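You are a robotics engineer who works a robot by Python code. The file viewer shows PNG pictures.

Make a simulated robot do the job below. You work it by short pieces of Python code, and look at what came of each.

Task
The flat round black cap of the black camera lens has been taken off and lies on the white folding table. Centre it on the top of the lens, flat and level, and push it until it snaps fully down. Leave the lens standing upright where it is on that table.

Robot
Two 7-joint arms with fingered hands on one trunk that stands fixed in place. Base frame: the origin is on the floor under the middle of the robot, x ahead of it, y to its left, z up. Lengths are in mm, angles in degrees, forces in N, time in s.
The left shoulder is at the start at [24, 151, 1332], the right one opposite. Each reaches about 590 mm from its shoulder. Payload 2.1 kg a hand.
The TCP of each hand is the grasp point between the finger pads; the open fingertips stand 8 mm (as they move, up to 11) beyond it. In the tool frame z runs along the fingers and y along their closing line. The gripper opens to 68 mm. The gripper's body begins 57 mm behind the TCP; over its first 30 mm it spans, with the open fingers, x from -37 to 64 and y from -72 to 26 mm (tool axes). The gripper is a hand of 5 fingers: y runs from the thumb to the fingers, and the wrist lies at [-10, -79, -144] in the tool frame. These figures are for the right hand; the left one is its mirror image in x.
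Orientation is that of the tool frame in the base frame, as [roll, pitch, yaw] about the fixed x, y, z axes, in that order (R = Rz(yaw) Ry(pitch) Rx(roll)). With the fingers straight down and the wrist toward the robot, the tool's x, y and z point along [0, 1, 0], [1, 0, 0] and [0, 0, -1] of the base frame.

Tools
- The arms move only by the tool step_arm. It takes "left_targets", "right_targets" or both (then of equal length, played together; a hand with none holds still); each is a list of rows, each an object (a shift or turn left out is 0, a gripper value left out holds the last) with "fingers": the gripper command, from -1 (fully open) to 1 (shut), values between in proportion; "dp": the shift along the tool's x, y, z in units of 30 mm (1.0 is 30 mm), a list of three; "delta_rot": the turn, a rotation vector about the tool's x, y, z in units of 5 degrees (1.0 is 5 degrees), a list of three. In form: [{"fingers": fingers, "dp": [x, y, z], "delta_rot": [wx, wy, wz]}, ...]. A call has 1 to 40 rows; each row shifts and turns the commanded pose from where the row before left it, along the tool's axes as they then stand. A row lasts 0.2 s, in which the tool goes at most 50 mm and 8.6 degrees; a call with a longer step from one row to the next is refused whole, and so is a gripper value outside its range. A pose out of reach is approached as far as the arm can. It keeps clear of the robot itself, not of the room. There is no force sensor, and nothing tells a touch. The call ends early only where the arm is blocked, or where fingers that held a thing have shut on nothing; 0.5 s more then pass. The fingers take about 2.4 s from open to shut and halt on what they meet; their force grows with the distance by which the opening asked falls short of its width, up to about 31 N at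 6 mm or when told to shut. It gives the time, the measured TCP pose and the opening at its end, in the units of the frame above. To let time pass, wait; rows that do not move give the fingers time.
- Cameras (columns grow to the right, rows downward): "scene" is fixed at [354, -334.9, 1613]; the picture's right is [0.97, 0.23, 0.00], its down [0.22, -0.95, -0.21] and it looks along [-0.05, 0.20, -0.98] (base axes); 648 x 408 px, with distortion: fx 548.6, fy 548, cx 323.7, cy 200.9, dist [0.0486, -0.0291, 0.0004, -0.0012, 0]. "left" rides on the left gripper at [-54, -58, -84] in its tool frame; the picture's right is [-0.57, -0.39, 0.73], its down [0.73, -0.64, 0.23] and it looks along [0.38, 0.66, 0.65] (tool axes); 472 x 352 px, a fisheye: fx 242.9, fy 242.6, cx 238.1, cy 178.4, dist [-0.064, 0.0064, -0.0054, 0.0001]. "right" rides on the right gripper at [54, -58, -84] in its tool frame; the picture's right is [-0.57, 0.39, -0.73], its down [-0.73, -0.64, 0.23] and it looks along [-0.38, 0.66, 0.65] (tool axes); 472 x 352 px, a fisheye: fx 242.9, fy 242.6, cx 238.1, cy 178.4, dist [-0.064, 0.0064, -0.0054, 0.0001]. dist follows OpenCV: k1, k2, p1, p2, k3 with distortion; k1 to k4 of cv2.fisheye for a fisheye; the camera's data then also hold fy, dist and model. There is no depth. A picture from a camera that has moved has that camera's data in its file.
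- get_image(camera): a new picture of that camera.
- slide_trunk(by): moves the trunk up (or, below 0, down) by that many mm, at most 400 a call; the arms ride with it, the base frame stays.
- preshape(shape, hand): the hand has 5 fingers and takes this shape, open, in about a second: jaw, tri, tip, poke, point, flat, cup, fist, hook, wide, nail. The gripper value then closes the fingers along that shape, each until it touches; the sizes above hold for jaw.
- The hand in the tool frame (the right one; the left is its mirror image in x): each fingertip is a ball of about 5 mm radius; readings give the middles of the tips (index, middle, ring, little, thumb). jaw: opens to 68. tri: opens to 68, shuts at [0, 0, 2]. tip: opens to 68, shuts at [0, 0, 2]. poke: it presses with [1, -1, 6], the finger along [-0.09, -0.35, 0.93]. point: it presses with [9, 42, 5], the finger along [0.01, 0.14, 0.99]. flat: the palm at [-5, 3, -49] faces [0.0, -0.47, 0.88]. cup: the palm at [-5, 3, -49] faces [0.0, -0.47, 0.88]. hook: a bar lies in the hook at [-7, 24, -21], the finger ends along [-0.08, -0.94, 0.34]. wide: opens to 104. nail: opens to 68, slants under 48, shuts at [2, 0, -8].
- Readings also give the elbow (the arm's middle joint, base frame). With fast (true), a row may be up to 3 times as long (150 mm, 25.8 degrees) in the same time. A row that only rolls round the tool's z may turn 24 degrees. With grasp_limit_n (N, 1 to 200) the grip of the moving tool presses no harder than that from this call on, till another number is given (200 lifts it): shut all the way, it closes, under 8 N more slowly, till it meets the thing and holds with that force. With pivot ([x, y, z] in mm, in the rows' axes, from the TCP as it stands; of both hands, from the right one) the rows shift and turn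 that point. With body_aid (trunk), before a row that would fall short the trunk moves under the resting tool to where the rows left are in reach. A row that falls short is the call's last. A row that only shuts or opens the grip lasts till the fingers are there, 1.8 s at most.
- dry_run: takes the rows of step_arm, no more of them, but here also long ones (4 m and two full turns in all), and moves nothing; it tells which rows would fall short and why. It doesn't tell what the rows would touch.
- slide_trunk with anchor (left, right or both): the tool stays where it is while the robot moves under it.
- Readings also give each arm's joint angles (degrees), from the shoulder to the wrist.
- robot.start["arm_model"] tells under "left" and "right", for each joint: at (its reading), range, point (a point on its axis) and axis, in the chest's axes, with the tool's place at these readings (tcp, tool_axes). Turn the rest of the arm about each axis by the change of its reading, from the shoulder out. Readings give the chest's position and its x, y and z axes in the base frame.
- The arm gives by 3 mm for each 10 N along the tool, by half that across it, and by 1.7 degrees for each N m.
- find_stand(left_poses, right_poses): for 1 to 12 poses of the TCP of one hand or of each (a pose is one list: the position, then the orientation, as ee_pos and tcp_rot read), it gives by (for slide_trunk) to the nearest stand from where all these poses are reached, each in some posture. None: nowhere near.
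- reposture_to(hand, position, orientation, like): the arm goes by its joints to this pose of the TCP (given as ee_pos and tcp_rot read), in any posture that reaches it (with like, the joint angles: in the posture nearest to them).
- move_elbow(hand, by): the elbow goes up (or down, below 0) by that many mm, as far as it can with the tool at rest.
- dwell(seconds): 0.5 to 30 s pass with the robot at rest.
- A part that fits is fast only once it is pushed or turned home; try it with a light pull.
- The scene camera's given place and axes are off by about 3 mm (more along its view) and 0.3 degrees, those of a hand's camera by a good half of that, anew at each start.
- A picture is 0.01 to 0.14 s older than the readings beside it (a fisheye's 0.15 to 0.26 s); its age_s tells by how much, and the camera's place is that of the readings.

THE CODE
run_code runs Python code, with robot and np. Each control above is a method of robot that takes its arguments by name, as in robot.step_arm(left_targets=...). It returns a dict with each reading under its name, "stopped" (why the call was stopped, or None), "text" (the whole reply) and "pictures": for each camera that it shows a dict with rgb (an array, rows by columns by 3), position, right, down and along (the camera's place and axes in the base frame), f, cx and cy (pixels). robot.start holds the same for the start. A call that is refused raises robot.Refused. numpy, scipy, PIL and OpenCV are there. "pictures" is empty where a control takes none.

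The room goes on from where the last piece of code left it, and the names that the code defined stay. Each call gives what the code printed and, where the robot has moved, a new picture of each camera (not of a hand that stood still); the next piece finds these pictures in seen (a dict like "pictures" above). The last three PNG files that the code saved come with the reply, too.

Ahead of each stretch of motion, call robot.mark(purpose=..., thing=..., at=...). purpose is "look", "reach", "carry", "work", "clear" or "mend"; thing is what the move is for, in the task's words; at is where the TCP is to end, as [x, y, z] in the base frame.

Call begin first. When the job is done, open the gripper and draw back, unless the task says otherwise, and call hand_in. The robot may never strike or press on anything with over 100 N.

Request:
begin()

```text
The code runs in /workdir/runs/start0.
time_s: 0.0
left_ee_pos: [249.4, -49.5, 1033.5]
left_tcp_rot: [-179.8, -0.1, 90.0]
left_finger_gap: 67.7
left_shape: jaw
left_fingertips: [[-3.3, 38.3, 1.3], [7.7, 39.1, 3.0], [17.9, 38.4, 0.4], [27.8, 37.1, -12.2], [0.6, -39.2, 1.6]]
left_joint angles: [10.9, 0.8, -58.9, 109.8, -22.6, -94.0, 54.4]
left_elbow: [75.2, 134.6, 1118.9]
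right_ee_pos: [233.9, -250.1, 979.6]
right_tcp_rot: [-179.9, 0.0, 90.1]
right_finger_gap: 67.8
right_shape: jaw
right_fingertips: [[4.3, 38.3, 2.5], [-7.2, 38.6, 2.8], [-18.1, 39.2, -0.5], [-28.0, 37.3, -11.7], [-0.1, -39.2, 0.7]]
right_joint angles: [-30.1, 49.3, -3.7, 115.5, 19.5, -41.5, 33.2]
right_elbow: [-28.4, -315.9, 1196.3]
trunk travel left (down, up): [-571.0, 333.0]
chest position: [7.1, -1.8, 1332.2]
chest axes: [[0.9998, 0.0004, -0.0201], [-0.0004, 1.0, 0.0019], [0.0201, -0.0019, 0.9998]]
at 0 s; pictures: scene, right, left
```

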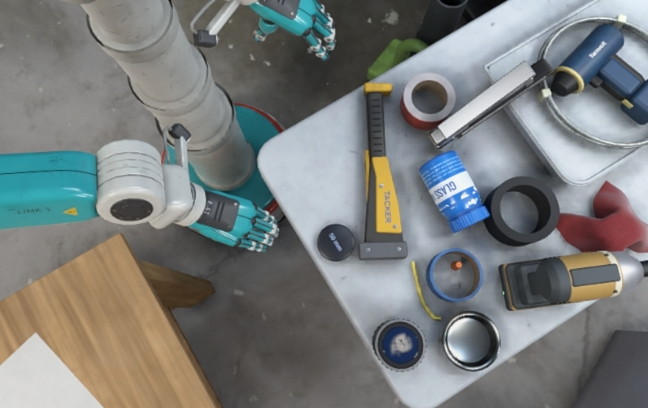

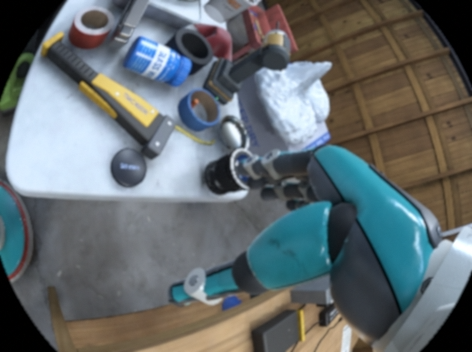

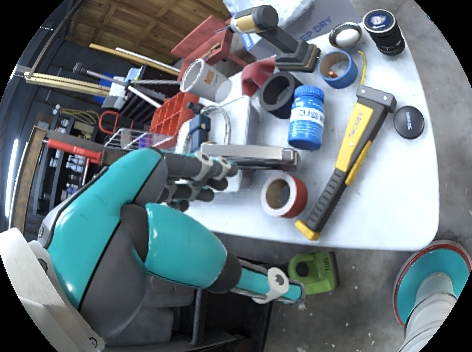

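```python
import cv2, json
from PIL import Image
S=robot.start
print(S.keys())
for k,p in S['pictures'].items():
    print(k,{a:(b if a!='rgb' else b.shape) for a,b in p.items()})
print(S['arm_model'])
def crop(p,box,s,name):
    im=Image.fromarray(p['rgb']).crop(box)
    im=im.resize((im.width*s,im.height*s),Image.BICUBIC); im.save(name)
P0=S['pictures']
crop(P0['scene'],(300,200,520,400),5,'a.png')
crop(P0['right'],(90,100,280,220),5,'b.png')
crop(P0['left'],(320,0,450,160),6,'c.png')
```

```text
dict_keys(['stopped', 'text', 'time_s', 'left_ee_pos', 'left_tcp_rot', 'left_finger_gap', 'left_shape', 'left_fingertips', 'left_joint angles', 'left_elbow', 'right_ee_pos', 'right_tcp_rot', 'right_finger_gap', 'right_shape', 'right_fingertips', 'right_joint angles', 'right_elbow', 'trunk travel left (down, up)', 'chest position', 'chest axes', 'pictures', 'arm_model'])
scene {'position': array([ 354. , -334.9, 1613. ]), 'right': array([0.9736, 0.2281, 0.    ]), 'down': array([ 0.2232, -0.9529, -0.2054]), 'along': array([-0.0469,  0.2   , -0.9787]), 'f': 548.6, 'cx': 323.7, 'cy': 200.9, 'fy': 548.0, 'dist': array([ 0.0486, -0.0291,  0.0004, -0.0012,  0.    ]), 'model': 'radial', 'age_s': 0.032, 'rgb': (408, 648, 3)}
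right {'position': array([ 174. , -195.9, 1064.4]), 'right': array([ 0.3878, -0.5667,  0.727 ]), 'down': array([-0.6398, -0.7332, -0.2303]), 'along': array([ 0.6635, -0.3757, -0.6469]), 'f': 242.9, 'cx': 238.1, 'cy': 178.4, 'fy': 242.6, 'dist': array([-0.064 ,  0.0064, -0.0054,  0.0001]), 'model': 'fisheye', 'age_s': 0.251, 'rgb': (352, 472, 3)}
left {'position': array([ 190.3, -105. , 1117. ]), 'right': array([-0.3878, -0.5658, -0.7276]), 'down': array([-0.6406,  0.7331, -0.2286]), 'along': array([ 0.6627,  0.3775, -0.6467]), 'f': 242.9, 'cx': 238.1, 'cy': 178.4, 'fy': 242.6, 'dist': array([-0.064 ,  0.0064, -0.0054,  0.0001]), 'model': 'fisheye', 'age_s': 0.18, 'rgb': (352, 472, 3)}
{'left': {'at': [10.9, 0.85, -58.91, 109.83, -22.6, -93.98, 54.36], 'range': [[-66.0, 170.0], [-23.0, 147.0], [-147.0, 147.0], [2.0, 144.0], [-164.0, 164.0], [-115.0, 115.0], [-172.0, 172.0]], 'point': [[17.7, 94.2, 0.0], [17.7, 153.3, -0.1], [30.2, 154.2, -64.4], [72.3, 134.4, -212.2], [107.9, 75.2, -208.1], [164.8, -35.9, -151.1], [198.7, -36.0, -194.4]], 'axis': [[0.0, -1.0, 0.0019], [0.9816, 0.0003, 0.1908], [-0.1908, -0.013, 0.9815], [-0.8392, -0.5166, -0.1699], [-0.4144, 0.8098, -0.4154], [-0.6394, -0.5839, -0.5003], [-0.6173, 0.002, 0.7867]], 'slides': [False, False, False, False, False, False, False], 'tcp': [246.8, -46.1, -293.4], 'tool_axes': [[0.0002, 1.0, -0.0024], [0.9998, -0.0001, 0.0196], [0.0196, -0.0024, -0.9998]]}, 'right': {'at': [-30.12, 49.25, -3.7, 115.48, 19.46, -41.54, 33.19], 'range': [[-66.0, 170.0], [-23.0, 147.0], [-147.0, 147.0], [2.0, 144.0], [-164.0, 164.0], [-115.0, 115.0], [-172.0, 172.0]], 'point': [[17.7, -89.2, 0.4], [17.7, -148.4, 0.5], [-3.7, -198.1, -36.5], [-32.3, -313.0, -136.4], [27.3, -306.5, -171.1], [150.5, -256.7, -204.9], [184.5, -256.7, -248.1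]], 'axis': [[0.0, -1.0, 0.0019], [-0.8658, 0.001, 0.5003], [-0.3266, -0.7586, -0.5638], [0.434, -0.6502, 0.6235], [0.8984, 0.3634, -0.2464], [0.4314, -0.8353, 0.3408], [0.6182, -0.0014, -0.786]], 'slides': [False, False, False, False, False, False, False], 'tcp': [232.6, -247.1, -347.1], 'tool_axes': [[-0.0013, 1.0, -0.0029], [0.9998, 0.0014, 0.0206], [0.0206, -0.0029, -0.9998]]}}
at 0 s; pictures: a.png, b.png, c.png
```

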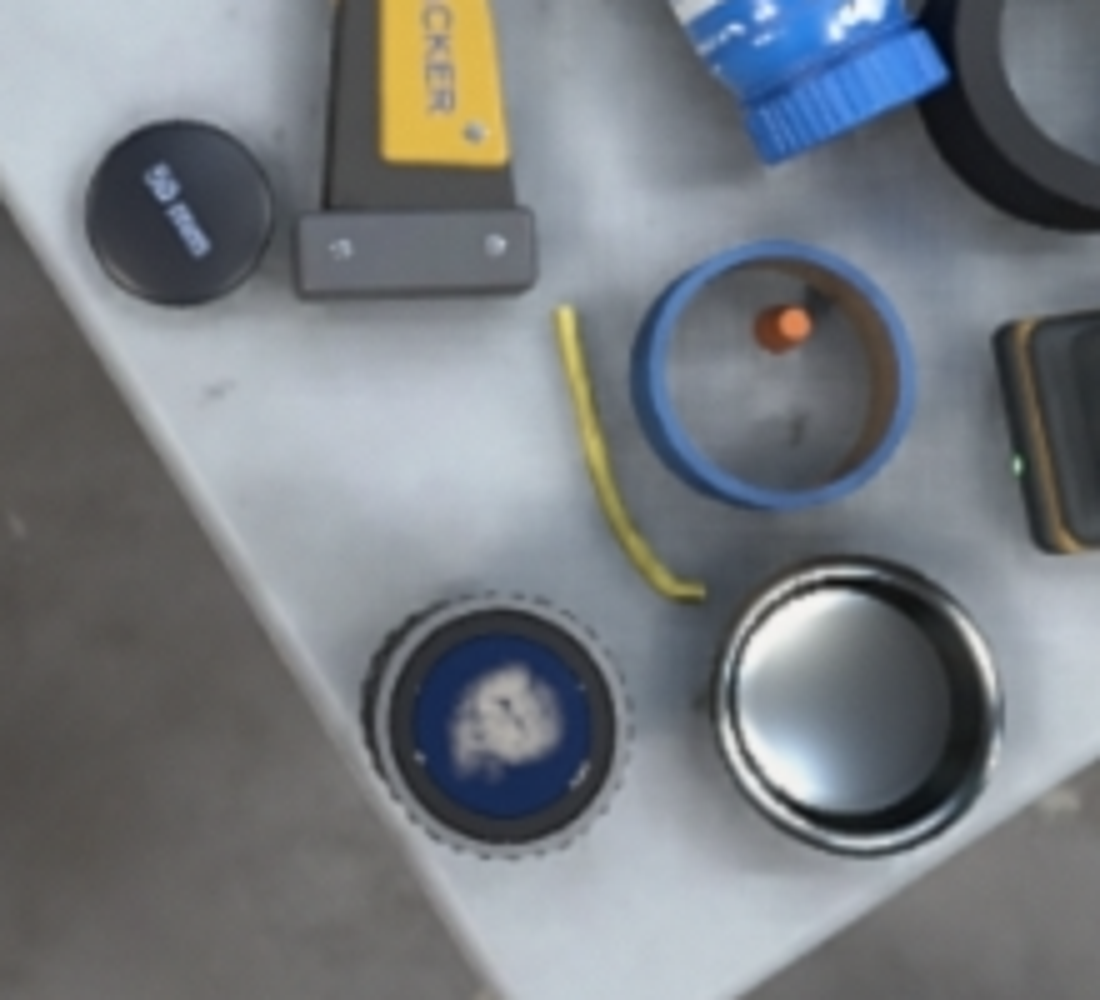

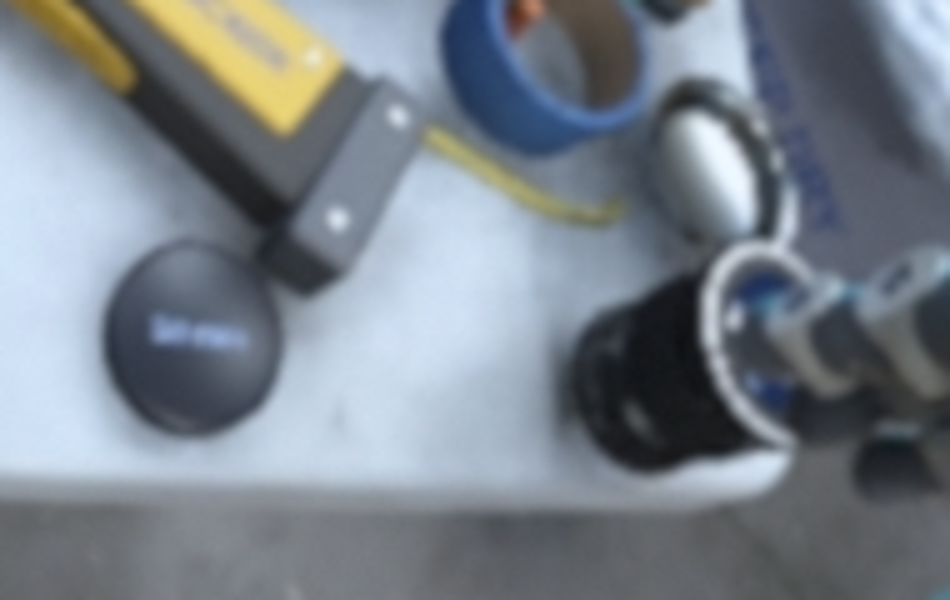

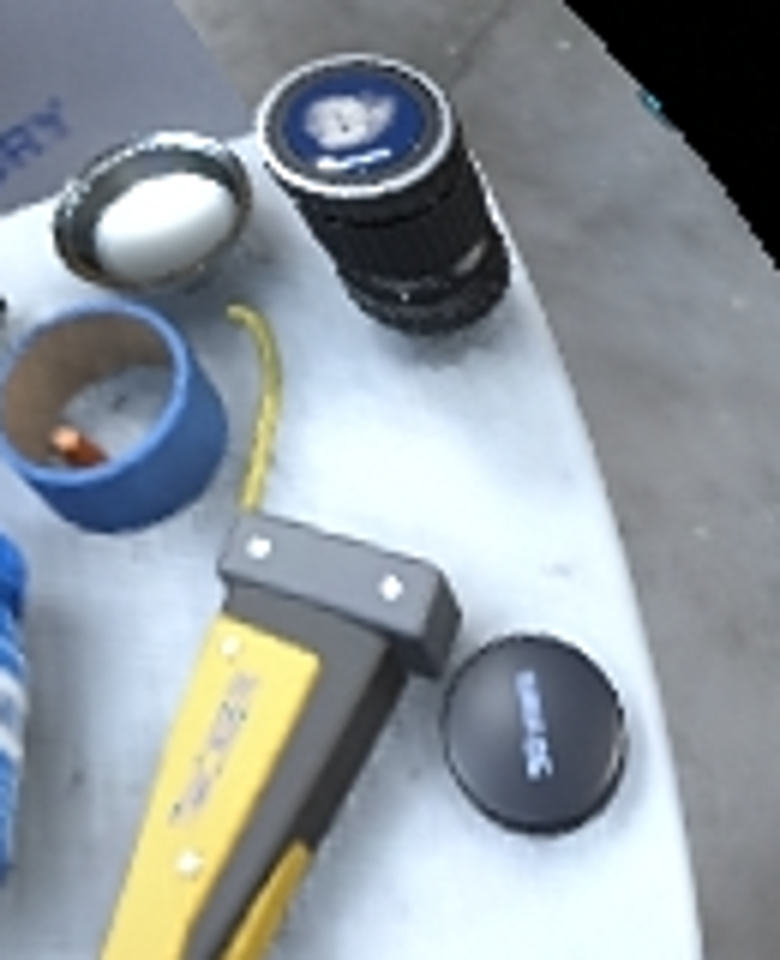

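```python
from scipy.spatial.transform import Rotation as Rot
from scipy.optimize import least_squares
def KD(p):
    return np.array([[p['f'],0,p['cx']],[0,p['fy'],p['cy']],[0,0,1.]]), np.array(p['dist'],float)
def RC(p):
    M=np.array([p['right'],p['down'],p['along']],float)
    u,s,vt=np.linalg.svd(M); return u@vt
def proj(p,X):
    X=np.atleast_2d(np.array(X,float)); Xc=(X-np.array(p['position']))@RC(p).T
    K,D=KD(p)
    if p['model']=='fisheye':
        r=np.hypot(Xc[:,0],Xc[:,1]); th=np.arctan2(r,Xc[:,2])
        td=th*(1+D[0]*th**2+D[1]*th**4+D[2]*th**6+D[3]*th**8)
        return np.c_[K[0,0]*td*Xc[:,0]/r+K[0,2],K[1,1]*td*Xc[:,1]/r+K[1,2]]
    return cv2.projectPoints(Xc.reshape(-1,1,3),np.zeros(3),np.zeros(3),K,D)[0].reshape(-1,2)
def ray(p,uv):
    K,D=KD(p); uv=np.array(uv,float).reshape(-1,1,2)
    n=(cv2.fisheye.undistortPoints(uv,K,D) if p['model']=='fisheye' else cv2.undistortPoints(uv,K,D)).reshape(-1,2)
    d=np.c_[n,np.ones(len(n))]@RC(p); return d/np.linalg.norm(d,axis=1,keepdims=True)
def tri(obs):
    A=np.zeros((3,3));b=np.zeros(3)
    for p,uv in obs:
        d=ray(p,uv)[0]; M=np.eye(3)-np.outer(d,d); A+=M; b+=M@p['position']
    X=np.linalg.solve(A,b)
    return X.round(1),[ (proj(p,X)[0]-uv).round(1) for p,uv in obs]
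def onz(p,uv,z):
    d=ray(p,uv); t=(z-p['position'][2])/d[:,2]; return p['position']+d*t[:,None]
def c2(box,s,x,y): return np.array([box[0]+(x+.5)/s-.5,box[1]+(y+.5)/s-.5])
a=lambda x,y:(P0['scene'],c2((300,200),5,x,y))
b=lambda x,y:(P0['right'],c2((90,100),5,x,y))
c=lambda x,y:(P0['left'],c2((320,0),6,x,y))
print('cap',tri([a(178,210),b(197,334),c(533,724)]))
print('screw1',tri([a(342,249),b(336,217),c(391,587)]))
print('screw2',tri([a(496,243),b(398,117),c(259,546)]))
print('lens top',tri([a(503,725),c(356,126)]))
print('yellow end',tri([a(700,594),b(622,208),c(233,312)]))
print('orange',tri([a(794,324),c(65,439)]))
```

```text
cap (array([ 344.7, -216.8,  735.9]), [array([-0.4,  0. ]), array([ 1.5, -0.2]), array([0.1, 1.3])])
screw1 (array([ 397.7, -219.7,  756.3]), [array([-0.3, -0. ]), array([1.4, 0.1]), array([-0. ,  1.2])])
screw2 (array([ 444.2, -207.7,  755.5]), [array([-0.6,  0.5]), array([ 1. , -0.4]), array([-0.1,  1.1])])
lens top (array([ 468.2, -348.5,  808.3]), [array([-0.2,  0.1]), array([-0.1,  0. ])])
yellow end (array([ 532.1, -296.8,  728.3]), [array([-0. ,  0.3]), array([ 0.6, -0.5]), array([0.5, 0.6])])
orange (array([ 541.1, -209.4,  750.4]), [array([ 0., -0.]), array([ 0., -0.])])
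at 0 s; pictures: none, as the robot has not moved
```

```python
def crop2(p,box,s,gamma=1.0):
    arr=(255*(p['rgb']/255.)**gamma).astype(np.uint8)
    im=Image.fromarray(arr).crop(box)
    return im.resize((im.width*s,im.height*s),Image.LANCZOS)
def side(ims,name):
    W=sum(i.width for i in ims);H=max(i.height for i in ims)
    o=Image.new('RGB',(W,H));x=0
    for i in ims:o.paste(i,(x,0));x+=i.width
    o.save(name)
side([crop2(P0['scene'],(365,310,435,380),10,.7),crop2(P0['left'],(350,0,420,70),10,.7)],'a.png')
side([crop2(P0['scene'],(310,217,360,267),10,.7),crop2(P0['left'],(385,97,435,147),10,.7),crop2(P0['right'],(104,142,154,192),10,.7)],'b.png')
side([crop2(P0['right'],(195,135,265,205),12,.6)],'c.png')
```

```text
at 0 s; pictures: a.png, b.png, c.png
```

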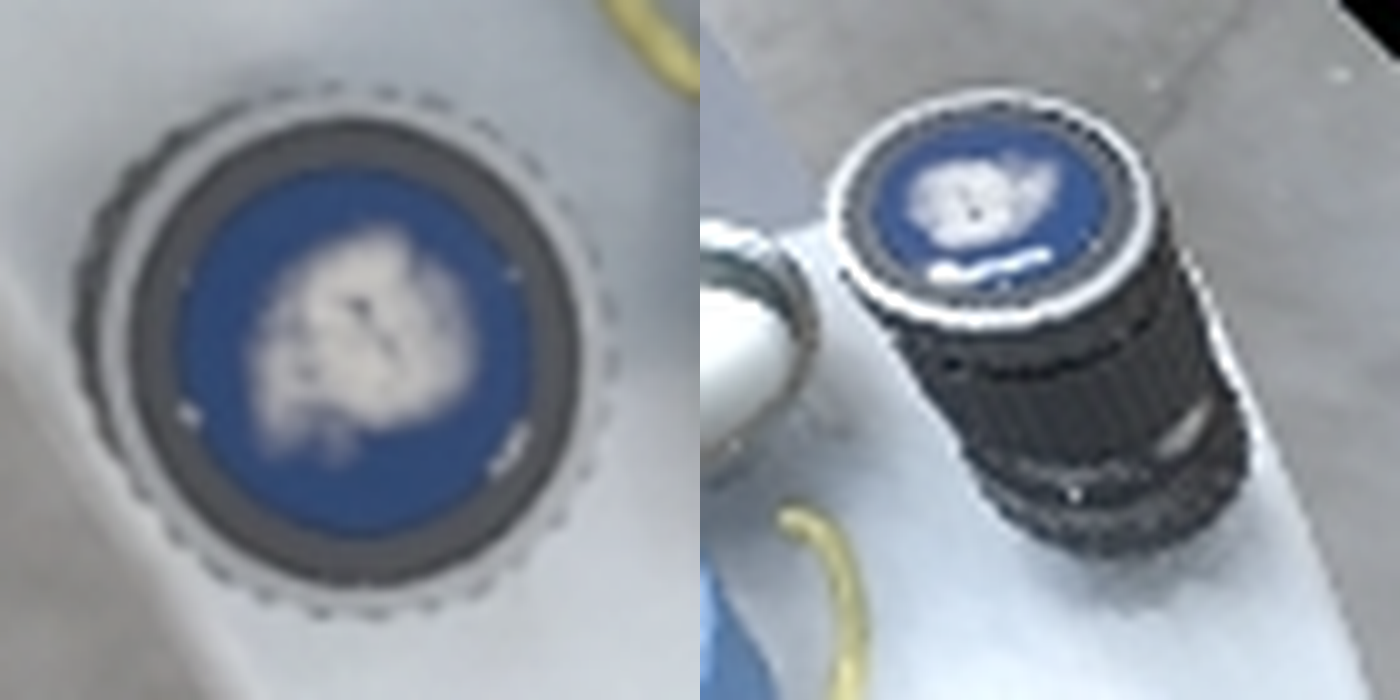

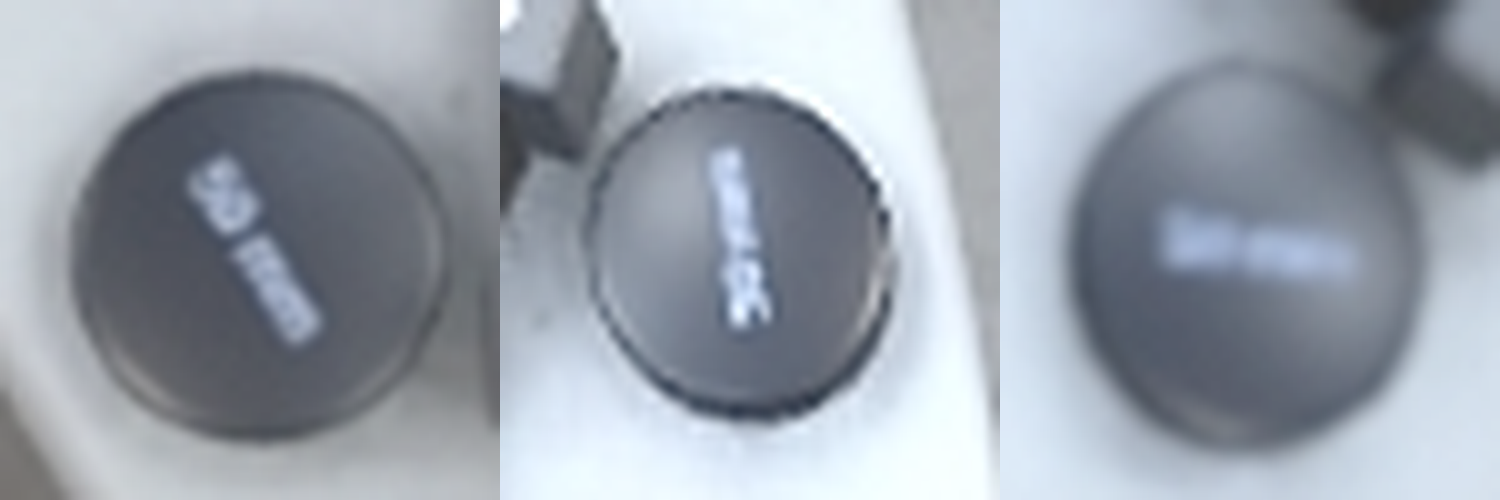

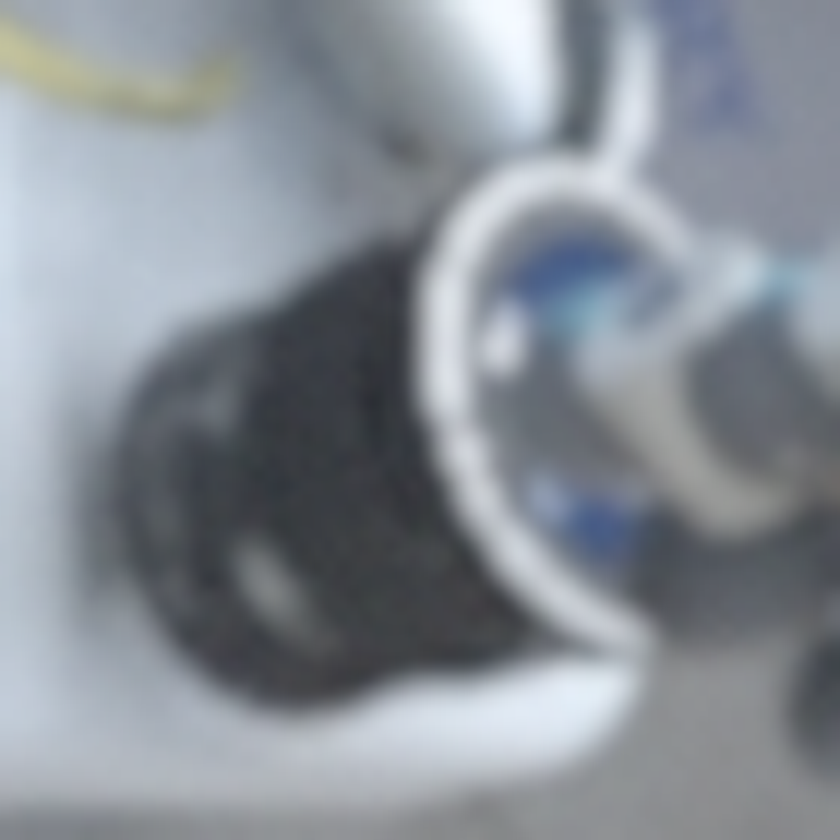

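```python
from scipy.ndimage import map_coordinates, gaussian_filter1d
def gray(p): return p['rgb'].astype(float).mean(2)
def circ(c,r,n=72,a0=0,a1=360):
    t=np.radians(np.linspace(a0,a1,n,endpoint=False)); return np.c_[c[0]+r*np.cos(t),c[1]+r*np.sin(t),np.full(n,c[2])]
def edges(p,c,r,w,sign,angs=None,G=None):
    G=gray(p) if G is None else G
    out=[]
    for t in np.radians(np.arange(0,360,5) if angs is None else angs):
        rr=np.linspace(r-w,r+w,81)
        X=np.c_[c[0]+rr*np.cos(t),c[1]+rr*np.sin(t),np.full(81,c[2])]
        uv=proj(p,X); v=map_coordinates(G,[uv[:,1],uv[:,0]],order=3)
        g=sign*gaussian_filter1d(v,2,order=1); i=np.argmax(g)
        if 3<i<77: out.append(uv[i])
    return np.array(out)
def fitc(p,uv,z):
    X=onz(p,uv,z)
    f=lambda q:np.hypot(X[:,0]-q[0],X[:,1]-q[1])-q[2]
    s=least_squares(f,[*X[:,:2].mean(0),30],loss='soft_l1',f_scale=.4); return s.x.round(2),np.std(s.fun).round(2),len(X)
for k in P0:
    e=edges(P0[k],[344.7,-216.8,735],30,7,1)
    print(k,'cap',[fitc(P0[k],e,z) for z in (730,735)])
for k in ('scene','left'):
    p=P0[k]
    e=edges(p,[468.2,-348.5,808],32,4,1); print(k,'ring in',[fitc(p,e,z) for z in (805,810)])
    e=edges(p,[468.2,-348.5,808],36,3,-1); print(k,'ring out',[fitc(p,e,z) for z in (805,810)])
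    B=p['rgb'][...,2].astype(float)-p['rgb'][...,0]
    e=edges(p,[468.2,-348.5,808],25,4,-1,G=B); print(k,'glass',[fitc(p,e,z) for z in (805,810)])
p=P0['right']
e=edges(p,[468.2,-348.5,808],36,5,-1,angs=np.arange(40,200,5)); print('ring out',[fitc(p,e,z) for z in (805,810)])
def ortho(p,x0,x1,y0,y1,z,s=4):
    xs=np.arange(x0,x1,1/s);ys=np.arange(y1,y0,-1/s)
    X,Y=np.meshgrid(xs,ys); uv=proj(p,np.c_[X.ravel(),Y.ravel(),np.full(X.size,z)]).reshape(*X.shape,2).astype(np.float32)
    im=cv2.remap(p['rgb'],uv[...,0],uv[...,1],cv2.INTER_CUBIC)
    for x in range(int(np.ceil(x0/20)*20),int(x1),20):
        for y in range(int(np.ceil(y0/20)*20),int(y1),20):
            cv2.circle(im,(int((x-x0)*s),int((y1-y)*s)),1,(255,0,0),-1)
        cv2.putText(im,str(x),(int((x-x0)*s)-10,10),0,.33,(255,0,0))
    for y in range(int(np.ceil(y0/20)*20),int(y1),20): cv2.putText(im,str(y),(0,int((y1-y)*s)+3),0,.33,(255,0,0))
    return Image.fromarray(im)
ortho(P0['scene'],220,560,-440,-100,735,3).save('a.png')
side([ortho(P0[k],270,510,-400,-140,727,3) for k in ('left','right')],'b.png')
```

```text
scene cap [(array([ 345.79, -216.58,   30.71]), np.float64(0.76), 72), (array([ 345.83, -217.25,   30.54]), np.float64(0.75), 72)]
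right cap [(array([ 344.65, -215.56,   31.42]), np.float64(1.57), 71), (array([ 342.09, -215.26,   30.95]), np.float64(1.54), 71)]
left cap [(array([ 347.23, -218.71,   31.48]), np.float64(0.86), 72), (array([ 345.2 , -217.24,   31.07]), np.float64(0.85), 72)]
scene ring in [(array([ 468.61, -348.38,   32.32]), np.float64(0.13), 72), (array([ 467.9 , -348.3 ,   32.12]), np.float64(0.13), 72)]
scene ring out [(array([ 468.25, -348.19,   35.46]), np.float64(1.2), 69), (array([ 467.55, -348.11,   35.24]), np.float64(1.19), 69)]
scene glass [(array([ 468.62, -348.29,   24.85]), np.float64(0.25), 72), (array([ 467.91, -348.21,   24.7 ]), np.float64(0.25), 72)]
left ring in [(array([ 473.39, -353.17,   32.7 ]), np.float64(0.3), 72), (array([ 468.86, -349.19,   32.18]), np.float64(0.29), 72)]
left ring out [(array([ 473.14, -352.7 ,   36.38]), np.float64(0.38), 63), (array([ 468.6 , -348.73,   35.8 ]), np.float64(0.37), 63)]
left glass [(array([ 473.4 , -352.91,   25.07]), np.float64(0.69), 70), (array([ 468.86, -348.94,   24.67]), np.float64(0.68), 70)]
ring out [(array([ 469.31, -348.35,   37.68]), np.float64(0.67), 32), (array([ 463.62, -345.42,   36.96]), np.float64(0.66), 32)]
at 0 s; pictures: a.png, b.png
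```

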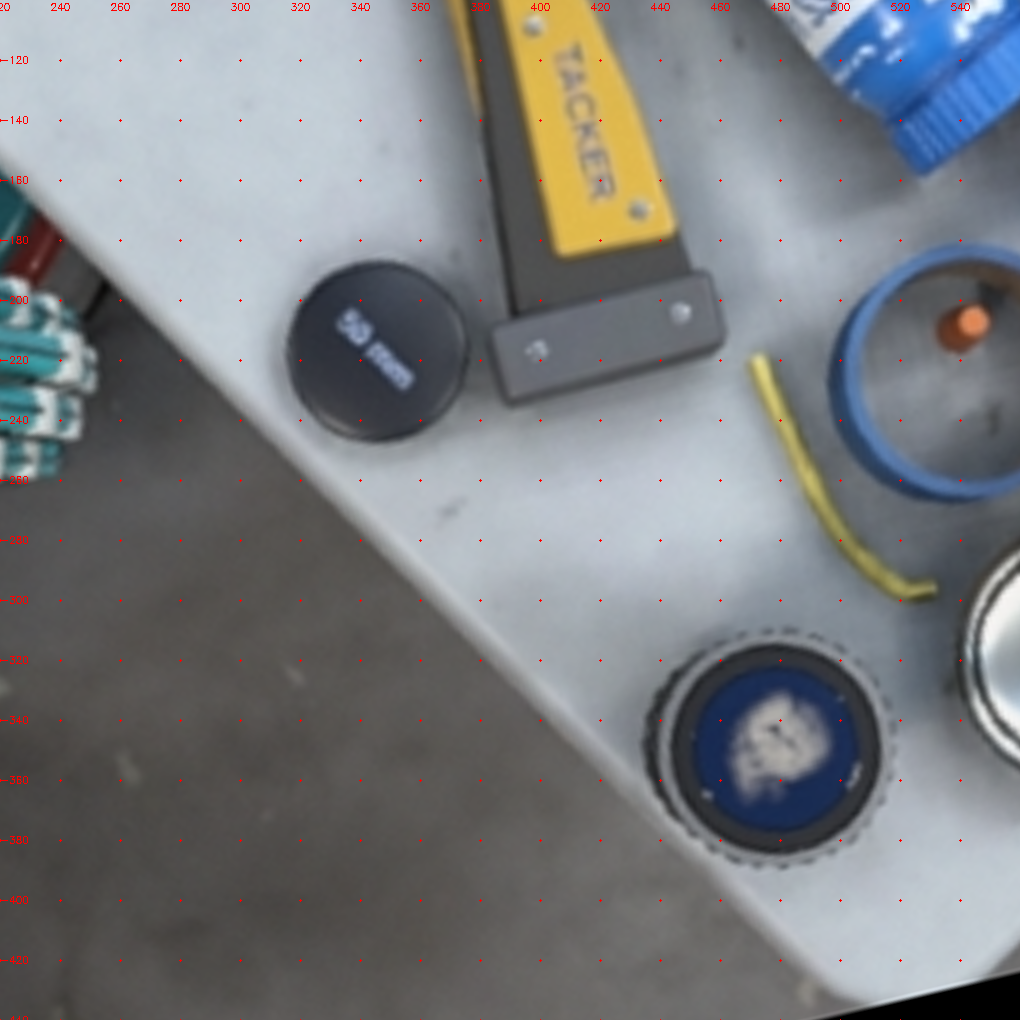

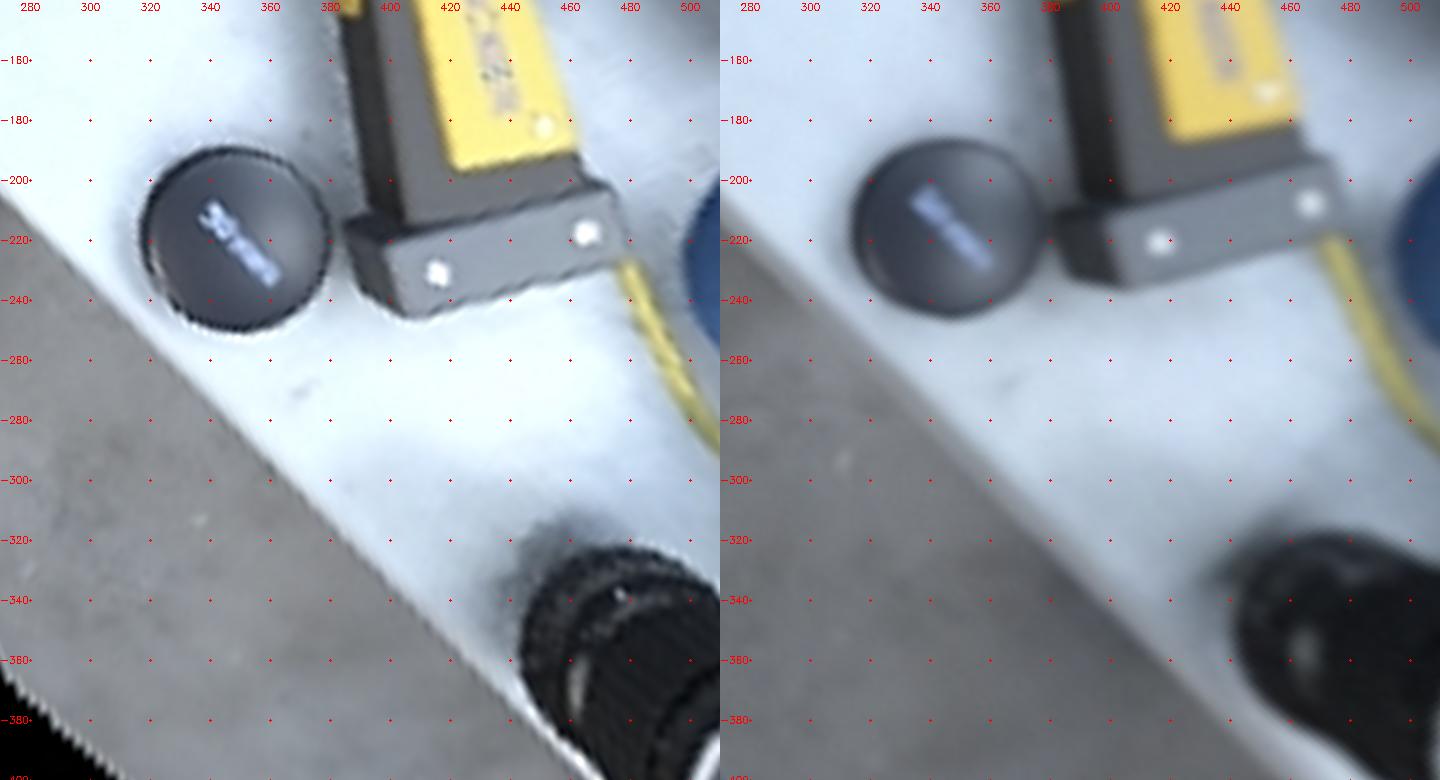

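```python
for yaw2 in (35,50,65):
    r=robot.find_stand(right_poses=[[345,-217,733,180,0,32],[345,-217,800,180,0,32],[468,-348,860,180,0,yaw2],[468,-348,805,180,0,yaw2]])
    print(yaw2,r['text'])
print(robot.find_stand(right_poses=[[345,-217,733,180,0,32]])['text'])
print(robot.find_stand(right_poses=[[345,-217,730,180,0,32],[490,-358,860,180,0,55],[490,-358,795,180,0,55]])['text'])
print(robot.find_stand(right_poses=[[345,-217,730,180,0,32],[490,-358,795,180,0,55]],left_poses=[[249.4,-49.5,1033.5,180,0,90]]*2)['text'])
ortho(P0['scene'],100,500,-300,100,727,2).save('a.png')
```

```text
35 by: -400.0
50 by: -400.0
65 by: -400.0
by: -300.0
by: None
by: -400.0
at 0 s; pictures: scene, a.png
```

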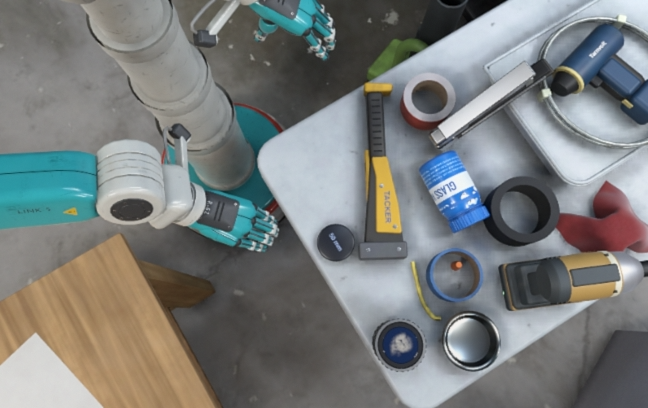

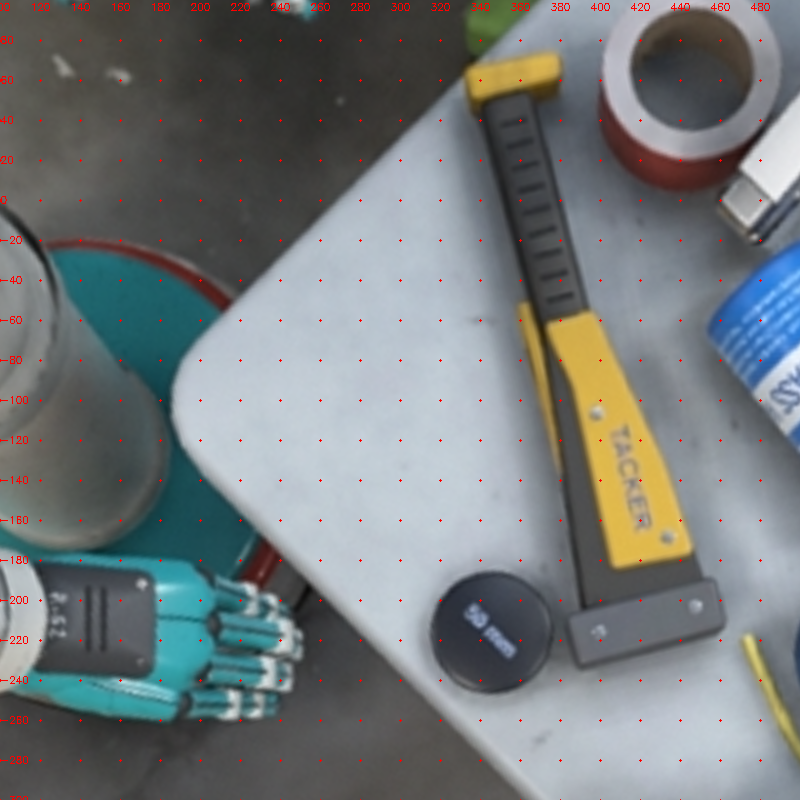

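```python
AM=S['arm_model']
def fk(h,q):
    m=AM[h]; R=np.eye(3); t=np.zeros(3); pts=[]
    for i in range(7):
        p=np.array(m['point'][i]); ax=np.array(m['axis'][i]); ax=ax/np.linalg.norm(ax)
        pts.append(R@p+t)
        Ri=Rot.from_rotvec(ax*np.radians(q[i]-m['at'][i])).as_matrix()
        t=R@(p-Ri@p)+t; R=R@Ri
    return R@np.array(m['tcp'])+t, R@np.array(m['tool_axes']).T, np.array(pts)
def Rm(rpy): return Rot.from_euler('xyz',rpy,degrees=True).as_matrix()
def ik(h,pos,R,q0,cp,ca):
    ca=np.array(ca); pc=ca@(np.array(pos)-cp); Rc=ca@R
    lo,hi=np.array(AM[h]['range']).T
    def f(q):
        p,Rr,_=fk(h,q)
        return np.r_[p-pc,np.degrees(Rot.from_matrix(Rr@Rc.T).as_rotvec())*3,0.02*(q-q0)]
    s=least_squares(f,np.clip(q0,lo+.01,hi-.01),bounds=(lo,hi))
    return s.x,np.linalg.norm(s.fun[:6]),fk(h,s.x)[2]@ca+cp
cp=np.array(S['chest position']);ca=S['chest axes']
for h in ('left','right'):
    q=np.array(S[h+'_joint angles'])
    for d in range(0,401,25):
        q,e,pts=ik(h,S[h+'_ee_pos'],Rm(S[h+'_tcp_rot']),q,cp-[0,0,d],ca)
        if d%50==0: print(h,d,q.round(),round(e,1),pts[3].round())
for d in (300,350,400,450):
    for pos,yaw in (([345,-217,733],32),([468,-348,850],60),([468,-348,810],60),([468,-348,810],40)):
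        q,e,pts=ik('right',pos,Rm([180,0,yaw]),np.array([40,50,0,60,20,-40,30.]),cp-[0,0,d],ca)
        print(d,pos,yaw,q.round(),round(e,1),pts[3].round())
print(onz(P0['scene'],[[120,235]],727))
crop(P0['right'],(0,230,330,352),3,'a.png')
```

```text
left 0 [ 11.   0. -59. 109. -22. -94.  54.] 0.0 [  77.  131. 1119.]
left 50 [  15.   -4.  -58.  117.  -22. -106.   49.] 0.0 [  91.  116. 1075.]
left 100 [  15.  -14.  -52.  123.  -30. -115.   34.] 0.0 [  88.   78. 1035.]
left 150 [  12.  -23.  -49.  128.  -40. -115.   21.] 17.1 [ 78.  49. 995.]
left 200 [  16.  -23.  -50.  133.  -40. -115.   20.] 47.8 [ 90.  48. 949.]
left 250 [  22.  -23.  -49.  135.  -37. -115.   20.] 78.0 [111.  49. 908.]
left 300 [  33.  -23.  -45.  133.  -30. -115.   22.] 106.2 [144.  50. 878.]
left 350 [ 121.    4.  -65.  100.   87. -115.   93.] 0.0 [ 209.  145. 1102.]
left 400 [ 131.    3.  -65.   85.   92. -115.   83.] 0.0 [ 185.  139. 1082.]
right 0 [-30.  50.  -4. 115.  20. -41.  33.] 0.0 [ -26. -316. 1197.]
right 50 [-37.  56.   7. 127.  26. -49.  36.] 0.0 [ -28. -333. 1172.]
right 100 [-43.  59.  22. 137.  35. -58.  36.] 0.0 [ -30. -343. 1142.]
right 150 [-44.  61.  36. 144.  48. -68.  35.] 0.0 [ -27. -348. 1102.]
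right 200 [-49.  68.  55. 144.  64. -73.  36.] 6.1 [ -13. -360. 1081.]
right 250 [-49.  73.  71. 144.  77. -82.  38.] 2.4 [  -0. -366. 1050.]
right 300 [-43.  80.  80. 140.  88. -91.  40.] 0.0 [  19. -370. 1019.]
right 350 [-37.  89.  86. 131.  97. -98.  40.] 0.0 [  39. -369.  997.]
right 400 [ -33.   98.   89.  119.  102. -105.   39.] 0.0 [  56. -363.  979.]
300 [345, -217, 733] 32 [ 16.  18. -16.  99. -14. -97.  68.] 0.0 [ 103. -210.  835.]
300 [468, -348, 850] 60 [ 62.  32. -15.  45.  18. -70.  17.] 0.0 [ 202. -260.  962.]
300 [468, -348, 810] 60 [ 59.  30. -14.  39.  17. -61.  17.] 0.0 [ 202. -253.  952.]
300 [468, -348, 810] 40 [ 64.  25. -16.  32.   2. -65.  41.] 0.0 [ 215. -236.  962.]
350 [345, -217, 733] 32 [  21.   20.  -16.  107.  -11. -109.   65.] 0.0 [ 120. -219.  796.]
350 [468, -348, 850] 60 [ 69.  32. -15.  47.  18. -78.  16.] 0.0 [ 208. -262.  934.]
350 [468, -348, 810] 60 [ 63.  32. -15.  46.  18. -72.  17.] 0.0 [ 203. -260.  916.]
350 [468, -348, 810] 40 [ 67.  27. -16.  41.   4. -76.  39.] 0.0 [ 215. -244.  923.]
400 [345, -217, 733] 32 [  47.   46.  -48.  113.   26. -115.   95.] 0.1 [ 155. -295.  829.]
400 [468, -348, 850] 60 [ 79.  31. -16.  42.  16. -83.  13.] 0.0 [ 216. -258.  917.]
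400 [468, -348, 810] 60 [ 71.  32. -15.  46.  18. -79.  16.] 0.0 [ 210. -261.  890.]
400 [468, -348, 810] 40 [ 74.  28. -17.  41.   4. -83.  36.] 0.0 [ 220. -245.  898.]
450 [345, -217, 733] 32 [  71.   53.  -66.  115.   45. -115.  104.] 0.1 [ 169. -311.  840.]
450 [468, -348, 850] 60 [ 95.  28. -16.  26.  11. -82.   9.] 0.1 [ 220. -245.  919.]
450 [468, -348, 810] 60 [ 82.  31. -16.  40.  15. -83.  12.] 0.0 [ 217. -256.  875.]
450 [468, -348, 810] 40 [ 85.  26. -18.  34.   2. -85.  32.] 0.0 [ 226. -239.  886.]
[[   3.75572207 -283.85356744  727.        ]]
at 0 s; pictures: a.png
```

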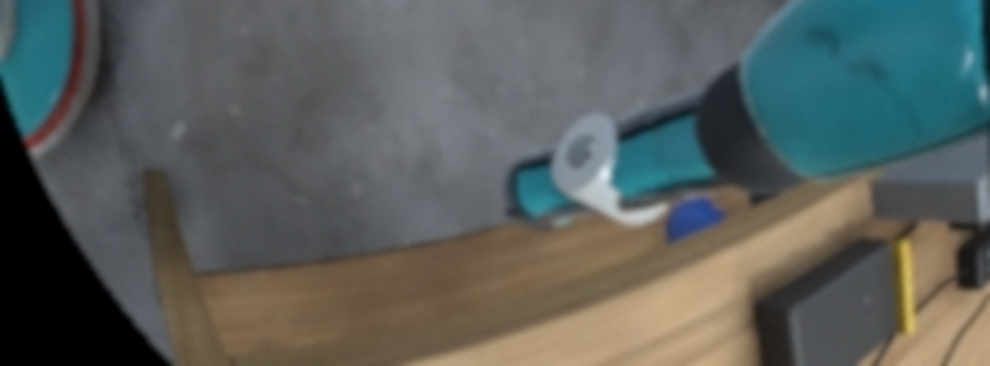

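```python
im=np.array(crop2(P0['right'],(0,200,472,352),3))
for z,col in ((700,(255,0,0)),(800,(0,255,0)),(850,(255,255,0)),(900,(0,0,255))):
    A,B=onz(P0['scene'],[[120,234],[221,407]],z)
    print(z,A.round(),B.round())
    L=A+np.linspace(0,4,80)[:,None]*(B-A)
    for u,v in proj(P0['right'],L): cv2.circle(im,(int(u*3+1),int((v-200)*3+1)),2,col,-1)
Image.fromarray(im).save('a.png')
crop2(P0['scene'],(0,0,330,408),3).save('b.png')
for pos in ([345,-217,733],[345,-217,800],[345,-217,900],[420,-300,810],[440,-320,810],[455,-335,810],[468,-348,810],[468,-348,840],[468,-348,900]):
    print(pos,robot.find_stand(right_poses=[pos+[180,0,55]])['text'])
```

```text
700 [  -7. -281.  700.] [ 229. -506.  700.]
800 [  32. -287.  800.] [ 243. -487.  800.]
850 [  52. -290.  850.] [ 250. -478.  850.]
900 [  72. -293.  900.] [ 257. -468.  900.]
[345, -217, 733] by: -300.0
[345, -217, 800] by: -200.0
[345, -217, 900] by: -100.0
[420, -300, 810] by: -300.0
[440, -320, 810] by: -400.0
[455, -335, 810] by: -400.0
[468, -348, 810] by: -400.0
[468, -348, 840] by: -400.0
[468, -348, 900] by: -300.0
at 0 s; pictures: scene, a.png, b.png
```

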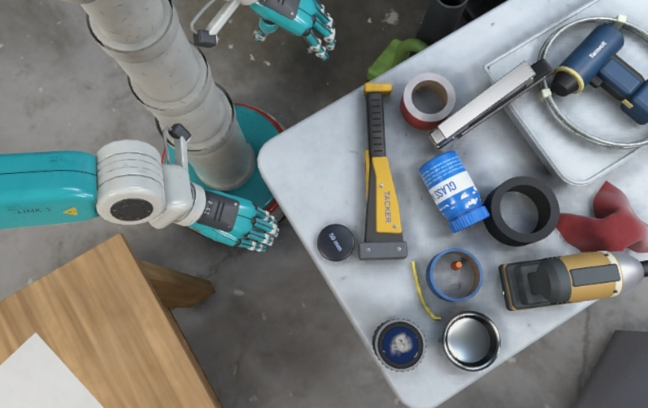

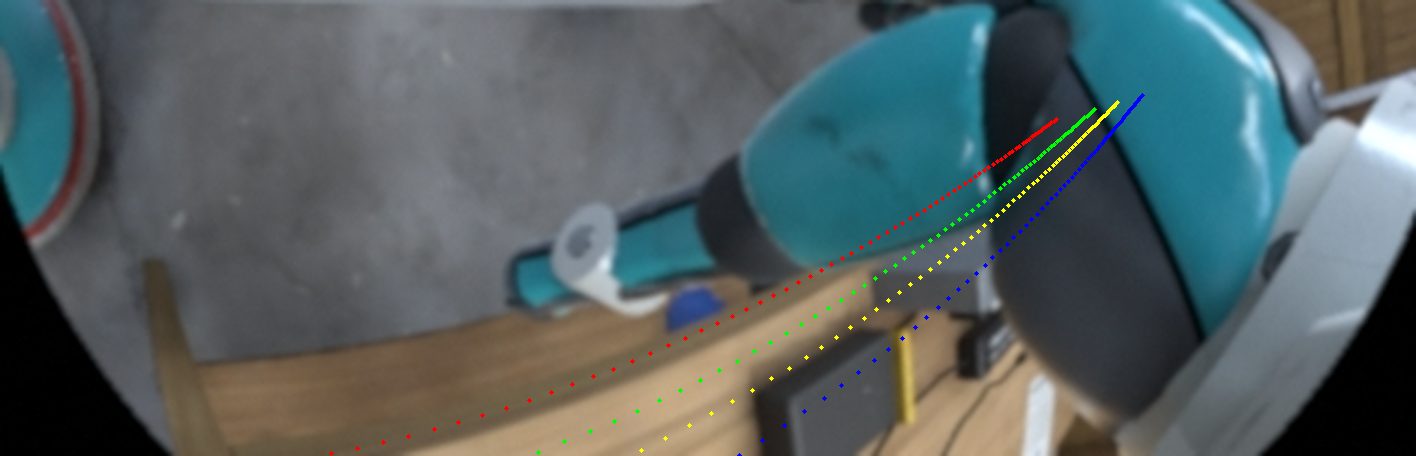

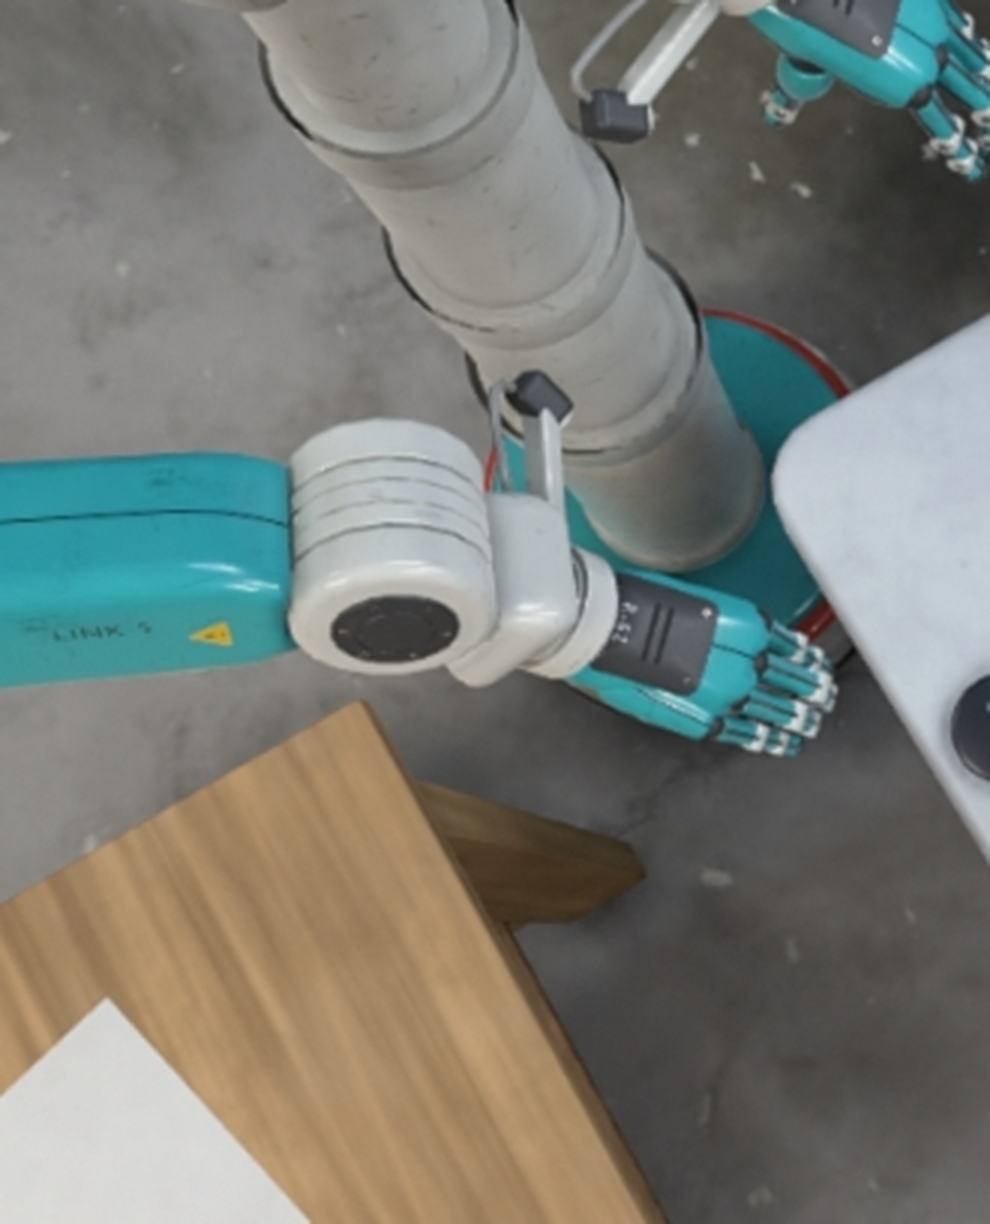

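```python
LOG=[]
def st(r,h='right'):
    global last
    last=r
    print('t',r['time_s'],'stopped',r['stopped'])
    for k in ('ee_pos','tcp_rot','finger_gap','fingertips','joint angles','elbow'): print(' ',h,k,r[h+'_'+k])
    print('  chest',r['chest position'])
def rows(p0,R0,way,fing=None):
    out=[];p=np.array(p0,float);R=R0
    for i,(pn,Rn) in enumerate(way):
        d={'dp':(R.T@(pn-p)/30).tolist(),'delta_rot':(np.degrees(Rot.from_matrix(R.T@Rn).as_rotvec())/5).tolist()}
        if fing is not None: d['fingers']=float(fing[i] if np.ndim(fing) else fing)
        out.append(d);p=np.array(pn,float);R=Rn
    return out
def line(p0,R0,p1,R1,n,ease=True):
    p0=np.array(p0,float);p1=np.array(p1,float);w=Rot.from_matrix(R0.T@R1).as_rotvec();o=[]
    for i in range(1,n+1):
        s=i/n; s=s*s*(3-2*s) if ease else s
        o.append((p0+(p1-p0)*s,R0@Rot.from_rotvec(w*s).as_matrix()))
    return o
def pose(r,h='right'): return np.array(r[h+'_ee_pos'],float),Rm(r[h+'_tcp_rot'])
# check the planned parking of the left hand in the model
for h,pos,yaw in (('left',[370,110,883],85),('right',[345,-217,790],32)):
    q=np.array(S[h+'_joint angles'])
    for d in range(150,341,19):
        q,e,pts=ik(h,pos,Rm([180,0,yaw]),q,cp-[0,0,d],ca)
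        if d in (150,245,302,340): print(h,d,q.round(),round(e,1),pts[3].round())
robot.mark(purpose='reach',thing='lens cap',at=[345,-217,735])
r=robot.slide_trunk(by=-150); st(r); st(r,'left'); print(r['text'])
```

```text
left 150 [ 23.  26. -35. 100.  15. -71.  32.] 0.0 [ 121.  234. 1003.]
left 245 [ 34.  27. -30. 113.  24. -93.  33.] 0.0 [153. 240. 931.]
left 302 [  44.   26.  -28.  115.   29. -105.   33.] 0.0 [179. 235. 897.]
left 340 [  52.   24.  -26.  114.   32. -112.   33.] 0.0 [197. 229. 880.]
right 150 [ 14.  10. -14.  74. -23. -73.  75.] 0.0 [  98. -184.  978.]
right 245 [ 15.  13. -11. 100. -19. -96.  63.] 0.0 [ 101. -195.  886.]
right 302 [  21.   14.  -10.  109.  -18. -109.   57.] 0.0 [ 121. -199.  838.]
right 340 [  26.    8.   -5.  112.  -25. -115.   46.] 0.0 [ 138. -179.  806.]
t 2.4 stopped None
  right ee_pos [234.0, -251.0, 828.9]
  right tcp_rot [-179.9, -0.1, 90.1]
  right finger_gap 67.8
  right fingertips [[4.3, 38.3, 2.5], [-7.2, 38.6, 2.8], [-18.1, 39.2, -0.5], [-28.0, 37.3, -11.7], [-0.1, -39.2, 0.7]]
  right joint angles [-31.3, 43.6, 2.2, 117.3, 21.9, -43.1, 25.1]
  right elbow [-40.0, -301.1, 1038.3]
  chest [14.0, -2.0, 1182.4]
t 2.4 stopped None
  left ee_pos [249.2, -50.2, 882.5]
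  left tcp_rot [-179.7, -0.1, 90.0]
  left finger_gap 67.7
  left fingertips [[-3.3, 38.3, 1.3], [7.7, 39.1, 3.0], [17.9, 38.4, 0.4], [27.8, 37.1, -12.2], [0.6, -39.2, 1.6]]
  left joint angles [11.5, 1.0, -59.7, 111.5, -24.1, -94.9, 54.3]
  left elbow [76.2, 136.4, 967.8]
  chest [14.0, -2.0, 1182.4]
time_s: 2.4
left_ee_pos: [249.2, -50.2, 882.5]
left_tcp_rot: [-179.7, -0.1, 90.0]
left_finger_gap: 67.7
left_shape: jaw
left_fingertips: [[-3.3, 38.3, 1.3], [7.7, 39.1, 3.0], [17.9, 38.4, 0.4], [27.8, 37.1, -12.2], [0.6, -39.2, 1.6]]
left_joint angles: [11.5, 1.0, -59.7, 111.5, -24.1, -94.9, 54.3]
left_elbow: [76.2, 136.4, 967.8]
right_ee_pos: [234.0, -251.0, 828.9]
right_tcp_rot: [-179.9, -0.1, 90.1]
right_finger_gap: 67.8
right_shape: jaw
right_fingertips: [[4.3, 38.3, 2.5], [-7.2, 38.6, 2.8], [-18.1, 39.2, -0.5], [-28.0, 37.3, -11.7], [-0.1, -39.2, 0.7]]
right_joint angles: [-31.3, 43.6, 2.2, 117.3, 21.9, -43.1, 25.1]
right_elbow: [-40.0, -301.1, 1038.3]
trunk travel left (down, up): [-421.0, 483.0]
chest position: [14.0, -2.0, 1182.4]
chest axes: [[0.9984, 0.0001, -0.0573], [0.0, 1.0, 0.0017], [0.0573, -0.0017, 0.9984]]
at 2 s; pictures: scene, right, left
```

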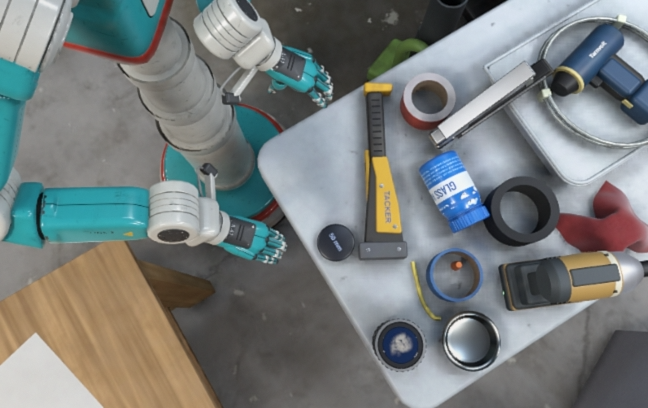

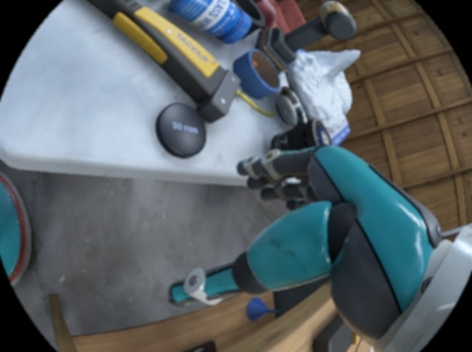

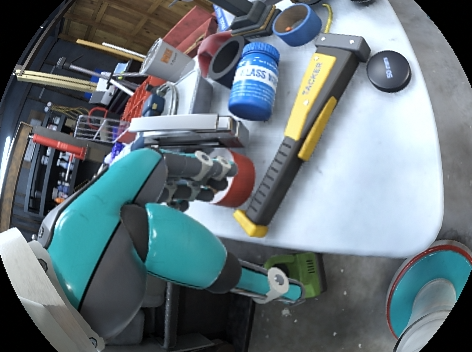

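```python
P1=dict(seen); r1=r
side([crop2(P1['left'],(355,38,425,108),10,.6),crop2(P1['right'],(146,95,216,165),10,.6)],'a.png')
side([crop2(P1['right'],(260,100,350,170),10,.6)],'b.png')
side([ortho(P1[k],290,450,-300,-160,727,4) for k in ('left','right')],'c.png')
```

```text
at 2 s; pictures: a.png, b.png, c.png
```

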